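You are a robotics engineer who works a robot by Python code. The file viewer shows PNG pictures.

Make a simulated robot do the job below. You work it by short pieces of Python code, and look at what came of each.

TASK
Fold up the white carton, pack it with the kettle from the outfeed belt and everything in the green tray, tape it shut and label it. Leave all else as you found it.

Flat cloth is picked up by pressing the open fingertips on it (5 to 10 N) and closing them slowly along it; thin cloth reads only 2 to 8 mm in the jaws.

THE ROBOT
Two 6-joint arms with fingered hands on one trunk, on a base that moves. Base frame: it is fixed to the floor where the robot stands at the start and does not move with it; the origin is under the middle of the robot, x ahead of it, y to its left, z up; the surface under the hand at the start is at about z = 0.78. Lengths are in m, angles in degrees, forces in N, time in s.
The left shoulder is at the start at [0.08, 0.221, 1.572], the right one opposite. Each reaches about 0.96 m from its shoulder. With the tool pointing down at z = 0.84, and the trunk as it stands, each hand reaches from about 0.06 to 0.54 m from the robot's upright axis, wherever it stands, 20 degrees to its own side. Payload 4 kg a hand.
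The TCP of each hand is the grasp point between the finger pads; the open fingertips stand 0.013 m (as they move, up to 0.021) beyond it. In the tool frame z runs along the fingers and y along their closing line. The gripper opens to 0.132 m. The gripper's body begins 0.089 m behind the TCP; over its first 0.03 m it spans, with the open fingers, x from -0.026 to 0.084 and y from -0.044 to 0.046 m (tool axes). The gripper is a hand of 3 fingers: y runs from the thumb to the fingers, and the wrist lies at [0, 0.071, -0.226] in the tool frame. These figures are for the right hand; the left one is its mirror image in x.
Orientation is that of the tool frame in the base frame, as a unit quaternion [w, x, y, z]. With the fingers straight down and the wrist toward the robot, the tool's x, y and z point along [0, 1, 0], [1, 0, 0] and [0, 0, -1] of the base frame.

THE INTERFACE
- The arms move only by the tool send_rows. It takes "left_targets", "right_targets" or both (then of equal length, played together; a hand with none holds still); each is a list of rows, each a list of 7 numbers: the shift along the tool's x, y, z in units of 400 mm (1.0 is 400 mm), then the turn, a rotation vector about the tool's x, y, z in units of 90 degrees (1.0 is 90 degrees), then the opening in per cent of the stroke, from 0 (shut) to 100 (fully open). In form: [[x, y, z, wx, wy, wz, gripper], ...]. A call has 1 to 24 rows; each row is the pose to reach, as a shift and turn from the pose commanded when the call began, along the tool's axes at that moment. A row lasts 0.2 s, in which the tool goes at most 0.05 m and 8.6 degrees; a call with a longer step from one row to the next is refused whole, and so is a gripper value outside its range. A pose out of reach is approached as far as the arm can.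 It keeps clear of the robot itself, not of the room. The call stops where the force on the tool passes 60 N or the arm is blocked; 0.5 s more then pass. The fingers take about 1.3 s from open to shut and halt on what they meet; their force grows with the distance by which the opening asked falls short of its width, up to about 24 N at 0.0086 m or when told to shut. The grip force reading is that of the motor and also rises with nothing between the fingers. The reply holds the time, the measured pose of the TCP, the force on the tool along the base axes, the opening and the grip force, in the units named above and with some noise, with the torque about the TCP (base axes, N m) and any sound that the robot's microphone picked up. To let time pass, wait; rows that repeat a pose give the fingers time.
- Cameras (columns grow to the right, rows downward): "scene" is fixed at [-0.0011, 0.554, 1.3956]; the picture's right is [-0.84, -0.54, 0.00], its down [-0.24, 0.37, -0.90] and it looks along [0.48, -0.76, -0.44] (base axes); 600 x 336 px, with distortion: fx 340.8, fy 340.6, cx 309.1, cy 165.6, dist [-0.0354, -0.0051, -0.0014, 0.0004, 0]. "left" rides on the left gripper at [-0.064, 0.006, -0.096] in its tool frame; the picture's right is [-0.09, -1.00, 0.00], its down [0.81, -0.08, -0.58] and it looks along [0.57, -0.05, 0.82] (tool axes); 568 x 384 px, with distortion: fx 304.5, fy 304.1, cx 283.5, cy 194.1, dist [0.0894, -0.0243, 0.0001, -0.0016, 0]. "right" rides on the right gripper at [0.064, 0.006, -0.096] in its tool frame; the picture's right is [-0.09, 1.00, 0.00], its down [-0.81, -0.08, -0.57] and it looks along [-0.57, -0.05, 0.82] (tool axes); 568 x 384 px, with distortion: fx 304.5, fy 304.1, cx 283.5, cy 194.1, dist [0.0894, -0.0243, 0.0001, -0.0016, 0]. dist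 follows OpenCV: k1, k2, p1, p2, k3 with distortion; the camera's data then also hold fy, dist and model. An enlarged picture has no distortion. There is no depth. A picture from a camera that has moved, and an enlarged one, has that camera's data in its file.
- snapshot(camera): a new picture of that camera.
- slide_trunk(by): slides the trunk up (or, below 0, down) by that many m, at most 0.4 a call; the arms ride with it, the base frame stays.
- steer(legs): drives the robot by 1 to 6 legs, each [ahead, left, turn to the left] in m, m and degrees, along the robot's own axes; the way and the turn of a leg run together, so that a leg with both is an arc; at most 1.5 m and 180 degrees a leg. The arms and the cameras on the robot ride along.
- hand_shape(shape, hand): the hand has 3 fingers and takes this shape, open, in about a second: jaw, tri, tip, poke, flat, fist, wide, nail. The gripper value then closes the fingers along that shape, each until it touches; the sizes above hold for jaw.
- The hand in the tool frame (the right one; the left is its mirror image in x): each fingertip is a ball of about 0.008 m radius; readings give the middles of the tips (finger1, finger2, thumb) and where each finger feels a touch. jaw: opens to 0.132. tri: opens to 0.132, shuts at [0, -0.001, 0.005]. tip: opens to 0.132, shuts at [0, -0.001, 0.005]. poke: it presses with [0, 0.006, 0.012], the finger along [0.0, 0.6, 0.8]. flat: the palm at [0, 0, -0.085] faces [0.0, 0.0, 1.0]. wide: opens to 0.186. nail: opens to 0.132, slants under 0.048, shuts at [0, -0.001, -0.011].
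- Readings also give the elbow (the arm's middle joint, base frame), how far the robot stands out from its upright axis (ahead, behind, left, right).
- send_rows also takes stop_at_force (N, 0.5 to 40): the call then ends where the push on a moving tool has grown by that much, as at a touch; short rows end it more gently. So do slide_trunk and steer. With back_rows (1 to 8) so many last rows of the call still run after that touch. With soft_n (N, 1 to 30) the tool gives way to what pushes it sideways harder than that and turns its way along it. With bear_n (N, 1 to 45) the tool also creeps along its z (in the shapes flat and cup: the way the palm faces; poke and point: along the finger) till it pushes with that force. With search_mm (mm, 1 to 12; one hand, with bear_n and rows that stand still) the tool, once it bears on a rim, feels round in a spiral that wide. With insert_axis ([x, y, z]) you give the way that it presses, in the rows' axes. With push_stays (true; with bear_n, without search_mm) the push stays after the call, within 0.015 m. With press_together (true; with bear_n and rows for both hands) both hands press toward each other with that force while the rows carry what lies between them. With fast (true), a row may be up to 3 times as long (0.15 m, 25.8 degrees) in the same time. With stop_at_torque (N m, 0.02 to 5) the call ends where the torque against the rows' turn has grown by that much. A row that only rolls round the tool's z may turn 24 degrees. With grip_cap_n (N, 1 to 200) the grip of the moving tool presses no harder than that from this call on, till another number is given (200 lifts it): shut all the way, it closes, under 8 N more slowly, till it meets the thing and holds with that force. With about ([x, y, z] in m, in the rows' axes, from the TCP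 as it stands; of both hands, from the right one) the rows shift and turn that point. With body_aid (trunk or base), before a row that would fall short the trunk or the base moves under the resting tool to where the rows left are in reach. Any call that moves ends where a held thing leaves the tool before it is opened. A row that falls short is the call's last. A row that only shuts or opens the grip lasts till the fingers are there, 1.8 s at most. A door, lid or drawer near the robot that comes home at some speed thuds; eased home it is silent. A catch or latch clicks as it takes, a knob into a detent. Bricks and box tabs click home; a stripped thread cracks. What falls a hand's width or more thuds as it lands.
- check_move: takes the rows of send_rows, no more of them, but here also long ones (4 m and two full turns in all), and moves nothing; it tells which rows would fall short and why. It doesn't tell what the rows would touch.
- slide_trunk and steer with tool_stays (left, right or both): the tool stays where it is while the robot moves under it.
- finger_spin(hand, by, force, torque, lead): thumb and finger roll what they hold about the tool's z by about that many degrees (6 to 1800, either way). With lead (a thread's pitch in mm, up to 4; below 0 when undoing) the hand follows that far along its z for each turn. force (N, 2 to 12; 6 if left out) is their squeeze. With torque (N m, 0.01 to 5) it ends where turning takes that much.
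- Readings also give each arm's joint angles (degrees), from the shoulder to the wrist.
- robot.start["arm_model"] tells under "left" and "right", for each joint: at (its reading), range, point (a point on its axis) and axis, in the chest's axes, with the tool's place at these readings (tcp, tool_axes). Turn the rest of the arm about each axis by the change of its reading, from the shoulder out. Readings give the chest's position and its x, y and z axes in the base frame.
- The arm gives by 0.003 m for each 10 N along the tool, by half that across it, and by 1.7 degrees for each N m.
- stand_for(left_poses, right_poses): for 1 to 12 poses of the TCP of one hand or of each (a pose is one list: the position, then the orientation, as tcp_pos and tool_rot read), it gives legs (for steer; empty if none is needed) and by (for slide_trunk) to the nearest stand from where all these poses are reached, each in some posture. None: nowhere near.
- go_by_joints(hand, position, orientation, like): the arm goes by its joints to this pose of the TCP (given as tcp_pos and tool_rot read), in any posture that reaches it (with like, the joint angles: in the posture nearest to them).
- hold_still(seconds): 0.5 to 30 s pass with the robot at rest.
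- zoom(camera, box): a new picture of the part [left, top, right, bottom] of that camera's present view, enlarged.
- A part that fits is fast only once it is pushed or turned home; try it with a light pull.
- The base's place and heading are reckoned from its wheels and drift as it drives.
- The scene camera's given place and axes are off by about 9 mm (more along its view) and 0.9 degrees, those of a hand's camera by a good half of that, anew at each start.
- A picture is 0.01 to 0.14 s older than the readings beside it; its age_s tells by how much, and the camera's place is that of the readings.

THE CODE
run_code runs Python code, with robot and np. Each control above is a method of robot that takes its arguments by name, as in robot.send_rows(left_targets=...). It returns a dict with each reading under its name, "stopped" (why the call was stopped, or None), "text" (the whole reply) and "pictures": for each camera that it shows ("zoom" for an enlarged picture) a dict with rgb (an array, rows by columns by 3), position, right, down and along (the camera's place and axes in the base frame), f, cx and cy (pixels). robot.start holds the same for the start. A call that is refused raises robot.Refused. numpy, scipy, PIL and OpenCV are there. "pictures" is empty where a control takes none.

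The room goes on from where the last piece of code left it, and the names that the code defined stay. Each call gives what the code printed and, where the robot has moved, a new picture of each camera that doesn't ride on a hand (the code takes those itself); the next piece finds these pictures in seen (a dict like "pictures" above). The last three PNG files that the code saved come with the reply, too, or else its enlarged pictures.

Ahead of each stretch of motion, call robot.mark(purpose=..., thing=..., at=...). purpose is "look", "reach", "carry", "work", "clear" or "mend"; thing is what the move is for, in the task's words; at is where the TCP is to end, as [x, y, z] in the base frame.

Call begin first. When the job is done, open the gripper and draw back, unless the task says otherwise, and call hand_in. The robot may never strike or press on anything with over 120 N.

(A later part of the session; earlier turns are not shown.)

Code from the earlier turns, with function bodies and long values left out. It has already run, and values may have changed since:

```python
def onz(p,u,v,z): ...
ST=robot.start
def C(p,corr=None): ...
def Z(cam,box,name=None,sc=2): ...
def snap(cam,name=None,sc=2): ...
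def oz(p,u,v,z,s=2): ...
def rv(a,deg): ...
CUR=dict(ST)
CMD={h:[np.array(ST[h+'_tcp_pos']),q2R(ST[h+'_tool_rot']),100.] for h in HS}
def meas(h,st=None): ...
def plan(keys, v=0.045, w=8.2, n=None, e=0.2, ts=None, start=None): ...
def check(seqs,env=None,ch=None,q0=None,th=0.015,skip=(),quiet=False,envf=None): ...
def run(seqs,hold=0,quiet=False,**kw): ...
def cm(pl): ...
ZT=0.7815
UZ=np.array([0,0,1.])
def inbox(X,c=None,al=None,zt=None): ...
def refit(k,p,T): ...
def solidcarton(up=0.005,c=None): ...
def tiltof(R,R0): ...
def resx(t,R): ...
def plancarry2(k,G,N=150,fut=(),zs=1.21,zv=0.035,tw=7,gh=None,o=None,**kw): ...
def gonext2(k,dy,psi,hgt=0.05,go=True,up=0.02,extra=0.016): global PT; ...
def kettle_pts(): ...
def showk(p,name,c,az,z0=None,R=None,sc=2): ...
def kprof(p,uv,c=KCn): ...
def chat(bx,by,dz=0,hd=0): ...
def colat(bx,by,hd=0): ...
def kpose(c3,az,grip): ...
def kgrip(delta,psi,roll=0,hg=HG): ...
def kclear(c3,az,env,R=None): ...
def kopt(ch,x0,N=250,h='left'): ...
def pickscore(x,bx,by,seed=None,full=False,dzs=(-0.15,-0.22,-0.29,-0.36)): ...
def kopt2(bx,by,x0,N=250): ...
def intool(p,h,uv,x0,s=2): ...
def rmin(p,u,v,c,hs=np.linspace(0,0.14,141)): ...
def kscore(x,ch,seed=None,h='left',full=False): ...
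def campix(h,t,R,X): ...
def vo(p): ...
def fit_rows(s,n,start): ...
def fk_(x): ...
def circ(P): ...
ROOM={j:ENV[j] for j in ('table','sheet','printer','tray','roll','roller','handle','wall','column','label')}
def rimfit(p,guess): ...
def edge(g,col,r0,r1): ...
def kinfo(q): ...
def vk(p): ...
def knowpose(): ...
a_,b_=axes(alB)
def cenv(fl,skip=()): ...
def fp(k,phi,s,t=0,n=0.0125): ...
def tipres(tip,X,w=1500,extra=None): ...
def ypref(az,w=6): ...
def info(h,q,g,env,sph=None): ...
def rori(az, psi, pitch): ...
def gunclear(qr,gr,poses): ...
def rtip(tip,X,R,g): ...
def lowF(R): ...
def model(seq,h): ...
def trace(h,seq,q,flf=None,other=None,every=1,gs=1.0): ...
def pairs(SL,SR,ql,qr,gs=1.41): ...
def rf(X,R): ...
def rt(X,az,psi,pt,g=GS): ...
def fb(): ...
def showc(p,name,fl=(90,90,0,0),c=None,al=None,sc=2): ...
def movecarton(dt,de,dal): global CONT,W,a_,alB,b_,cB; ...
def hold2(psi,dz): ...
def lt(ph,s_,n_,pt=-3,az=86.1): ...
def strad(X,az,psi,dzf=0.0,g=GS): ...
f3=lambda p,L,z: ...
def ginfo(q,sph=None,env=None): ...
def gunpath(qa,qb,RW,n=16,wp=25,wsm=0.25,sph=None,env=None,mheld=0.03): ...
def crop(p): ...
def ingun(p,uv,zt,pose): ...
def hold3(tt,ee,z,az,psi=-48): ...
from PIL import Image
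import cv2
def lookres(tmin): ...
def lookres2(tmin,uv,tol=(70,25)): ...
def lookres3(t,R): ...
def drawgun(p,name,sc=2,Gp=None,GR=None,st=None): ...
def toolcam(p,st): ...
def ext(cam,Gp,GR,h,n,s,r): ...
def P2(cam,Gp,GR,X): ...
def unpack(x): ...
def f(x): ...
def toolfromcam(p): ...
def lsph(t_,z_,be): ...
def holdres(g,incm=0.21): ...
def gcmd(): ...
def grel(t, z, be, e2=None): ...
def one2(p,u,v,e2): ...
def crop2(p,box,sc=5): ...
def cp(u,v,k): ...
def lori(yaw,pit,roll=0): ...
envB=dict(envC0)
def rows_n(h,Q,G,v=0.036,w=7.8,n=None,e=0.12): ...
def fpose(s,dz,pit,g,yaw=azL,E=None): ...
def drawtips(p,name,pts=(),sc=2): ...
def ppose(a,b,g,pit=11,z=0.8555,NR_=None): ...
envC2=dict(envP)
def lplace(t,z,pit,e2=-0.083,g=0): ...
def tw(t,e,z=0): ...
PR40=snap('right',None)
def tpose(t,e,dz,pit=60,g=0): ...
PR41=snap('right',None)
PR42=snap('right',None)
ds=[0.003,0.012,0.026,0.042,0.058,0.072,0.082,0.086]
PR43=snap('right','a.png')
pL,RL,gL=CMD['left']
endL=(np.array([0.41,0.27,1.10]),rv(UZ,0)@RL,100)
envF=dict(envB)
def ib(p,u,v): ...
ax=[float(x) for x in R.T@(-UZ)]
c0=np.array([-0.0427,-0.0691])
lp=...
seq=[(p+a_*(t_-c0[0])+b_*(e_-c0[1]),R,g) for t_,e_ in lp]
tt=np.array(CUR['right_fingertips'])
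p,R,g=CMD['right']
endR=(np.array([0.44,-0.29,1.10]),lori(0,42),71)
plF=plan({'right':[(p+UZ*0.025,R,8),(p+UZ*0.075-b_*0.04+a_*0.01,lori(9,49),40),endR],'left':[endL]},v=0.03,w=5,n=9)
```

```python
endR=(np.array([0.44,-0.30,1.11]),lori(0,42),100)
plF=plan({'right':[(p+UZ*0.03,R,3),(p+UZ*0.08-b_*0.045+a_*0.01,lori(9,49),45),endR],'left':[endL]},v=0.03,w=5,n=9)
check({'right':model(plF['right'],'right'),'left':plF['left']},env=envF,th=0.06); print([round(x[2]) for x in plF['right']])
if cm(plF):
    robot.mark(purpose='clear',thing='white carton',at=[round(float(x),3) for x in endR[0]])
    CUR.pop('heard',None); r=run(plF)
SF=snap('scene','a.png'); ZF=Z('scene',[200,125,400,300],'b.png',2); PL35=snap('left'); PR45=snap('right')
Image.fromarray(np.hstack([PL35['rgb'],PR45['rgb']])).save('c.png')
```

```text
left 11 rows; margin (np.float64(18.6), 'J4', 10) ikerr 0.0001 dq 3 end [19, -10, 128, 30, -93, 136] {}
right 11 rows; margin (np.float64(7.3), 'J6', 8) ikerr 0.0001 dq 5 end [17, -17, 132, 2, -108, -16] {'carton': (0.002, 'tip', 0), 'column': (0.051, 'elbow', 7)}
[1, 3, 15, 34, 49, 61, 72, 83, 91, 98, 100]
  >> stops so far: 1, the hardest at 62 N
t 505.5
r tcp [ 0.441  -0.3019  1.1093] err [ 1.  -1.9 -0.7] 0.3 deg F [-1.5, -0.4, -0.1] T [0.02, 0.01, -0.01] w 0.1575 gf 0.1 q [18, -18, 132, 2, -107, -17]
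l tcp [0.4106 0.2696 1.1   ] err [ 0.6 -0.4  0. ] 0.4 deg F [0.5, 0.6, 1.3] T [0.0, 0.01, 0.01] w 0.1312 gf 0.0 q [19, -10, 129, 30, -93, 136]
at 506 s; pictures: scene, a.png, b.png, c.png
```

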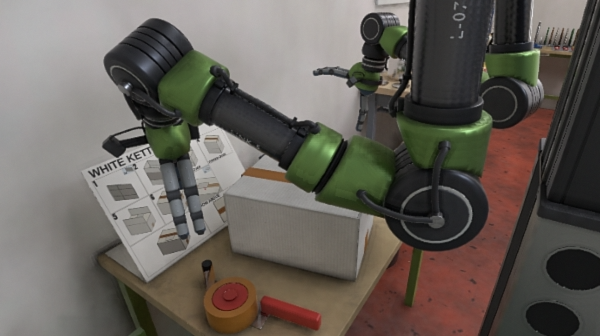

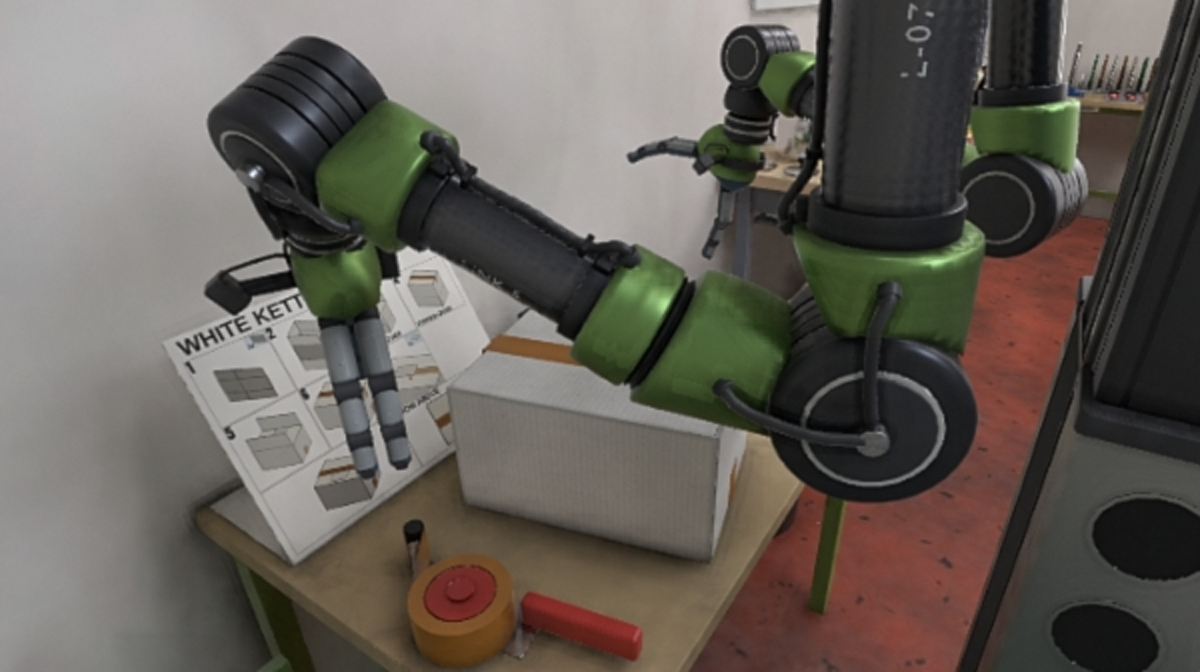

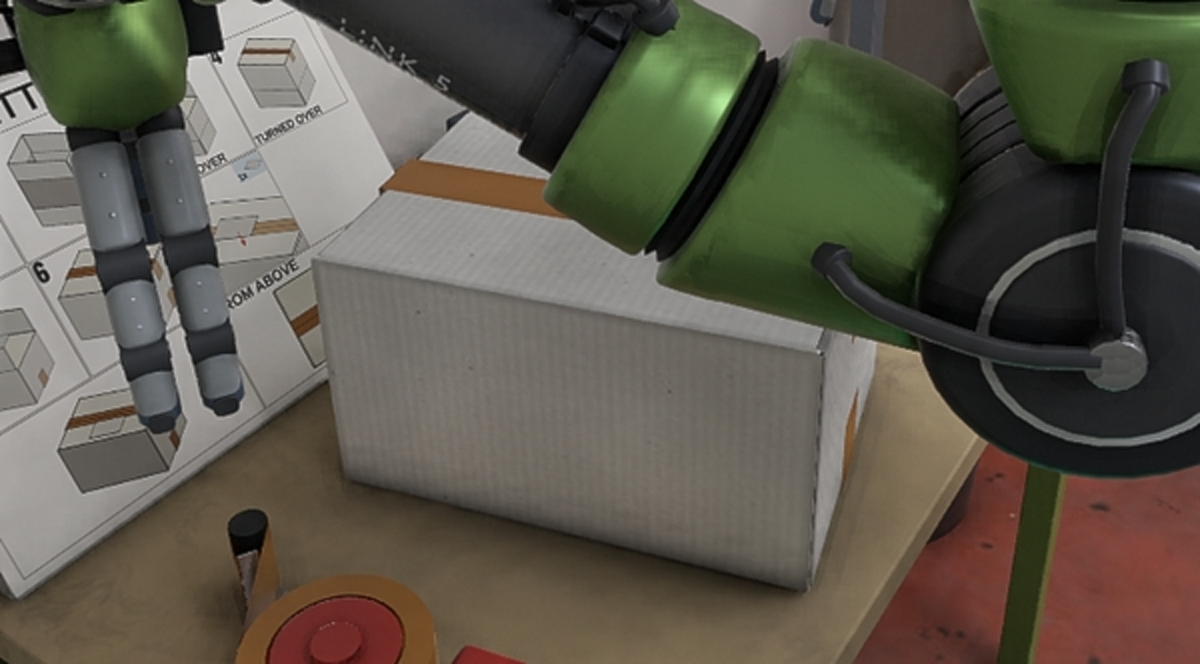

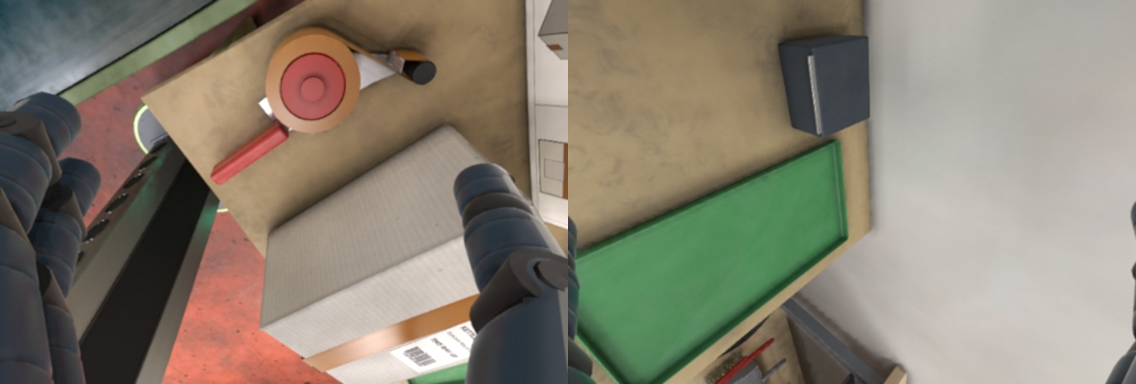

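```python
ZF2=Z('left',[290,250,488,384],'a.png',2)
st=robot.start['pictures']; s0=st['scene']['rgb']
Image.fromarray(cv2.resize(np.vstack([s0,SF['rgb']]),None,fx=1.8,fy=1.8,interpolation=cv2.INTER_CUBIC)).save('b.png')
q=C(PL35); print('hub',onz(q,312,86,0.8335).round(3),'handle end',onz(q,217,178,0.82).round(3),'roller',onz(q,423,72,0.835).round(3))
q=C(PR45); print('printer foot',onz(q,779-568,41,ZT).round(3),'tray corners',onz(q,838-568,141,0.80).round(3),onz(q,848-568,244,0.80).round(3))
print(ROOM['tray'],ROOM['roller'][0],ROOM['handle'][0],ROOM['roll'][0])
print(CUR['left_touch'] if 'left_touch' in r else None, [l for l in r['text'].split('\n') if 'touch' in l or 'stops' in l])
```

```text
hub [0.415 0.214 0.834] handle end [0.238 0.157 0.82 ] roller [0.527 0.17  0.835]
printer foot [ 0.65  -0.304  0.782] tray corners [ 0.718 -0.474  0.8  ] [ 0.709 -0.726  0.8  ]
(array([ 0.52 , -0.582,  0.792]), array([0.215, 0.118, 0.01 ]), array([[ 0.9988,  0.0488,  0.    ],
       [-0.0488,  0.9988,  0.    ],
       [ 0.    ,  0.    ,  1.    ]])) [0.51   0.189  0.8095] [0.305 0.168 0.81 ] [0.423  0.2165 0.81  ]
None ['stops so far: 1, the hardest at 62 N']
at 506 s; pictures: a.png, b.png
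```

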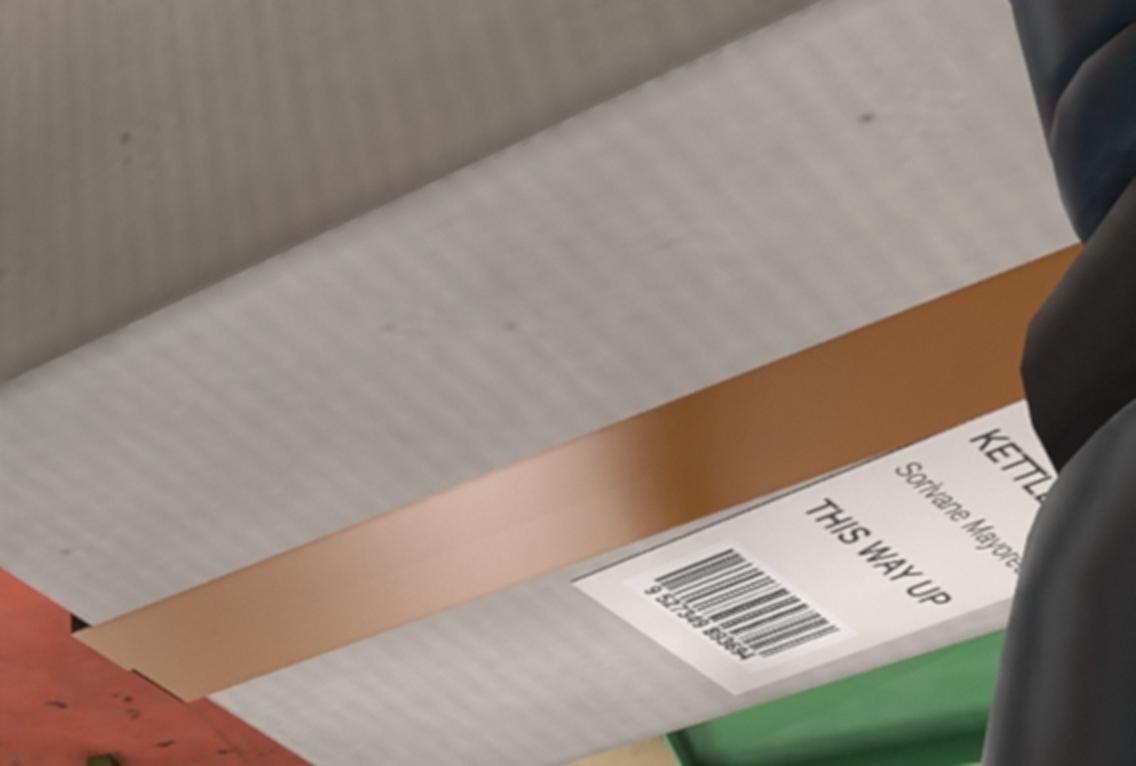

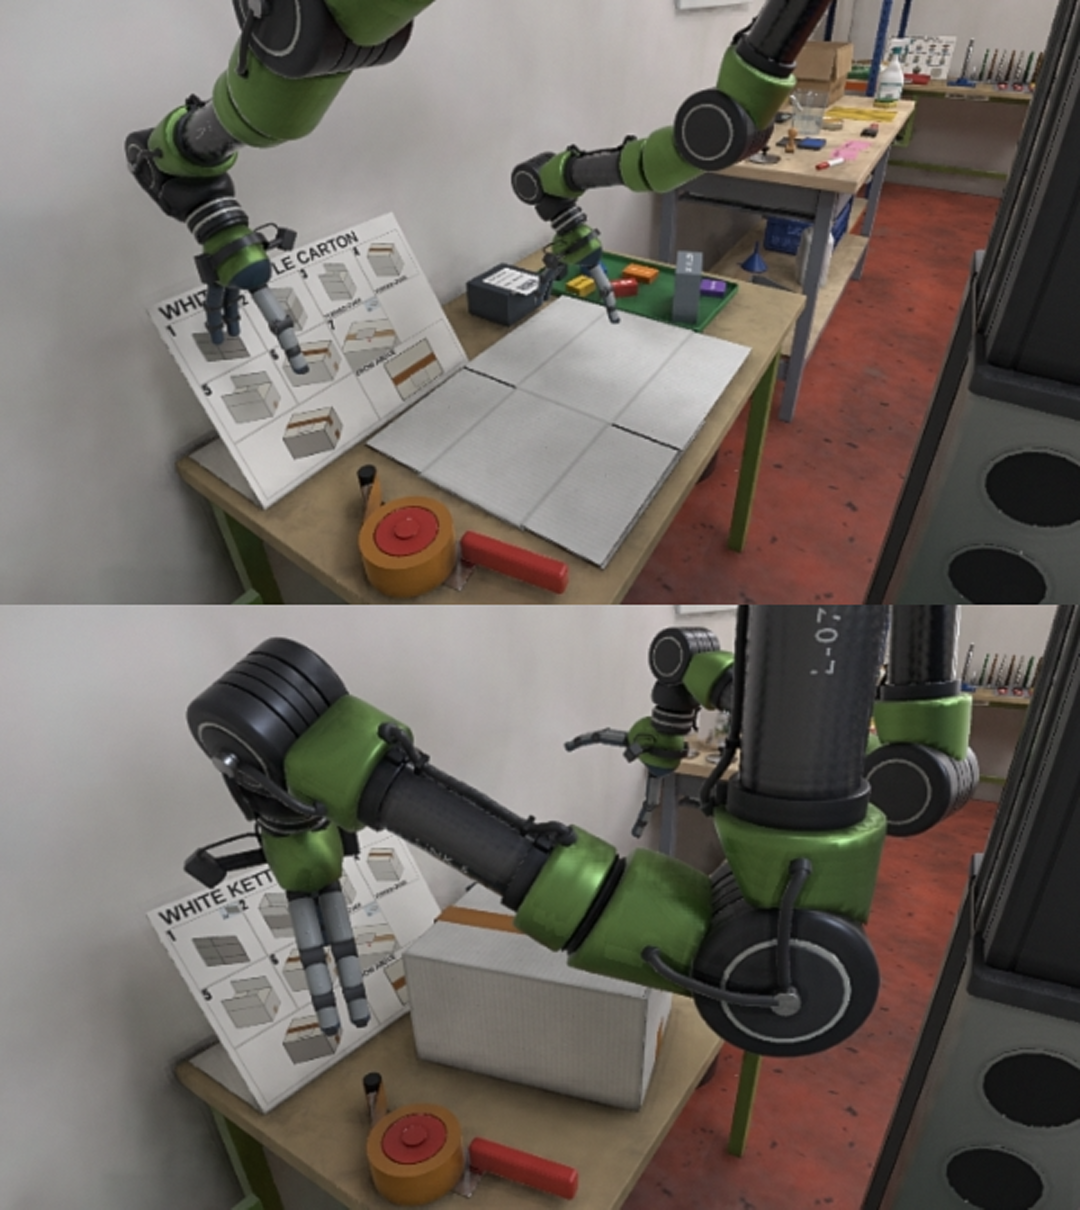

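Request:
hand_in()

```text
Handed in.
```

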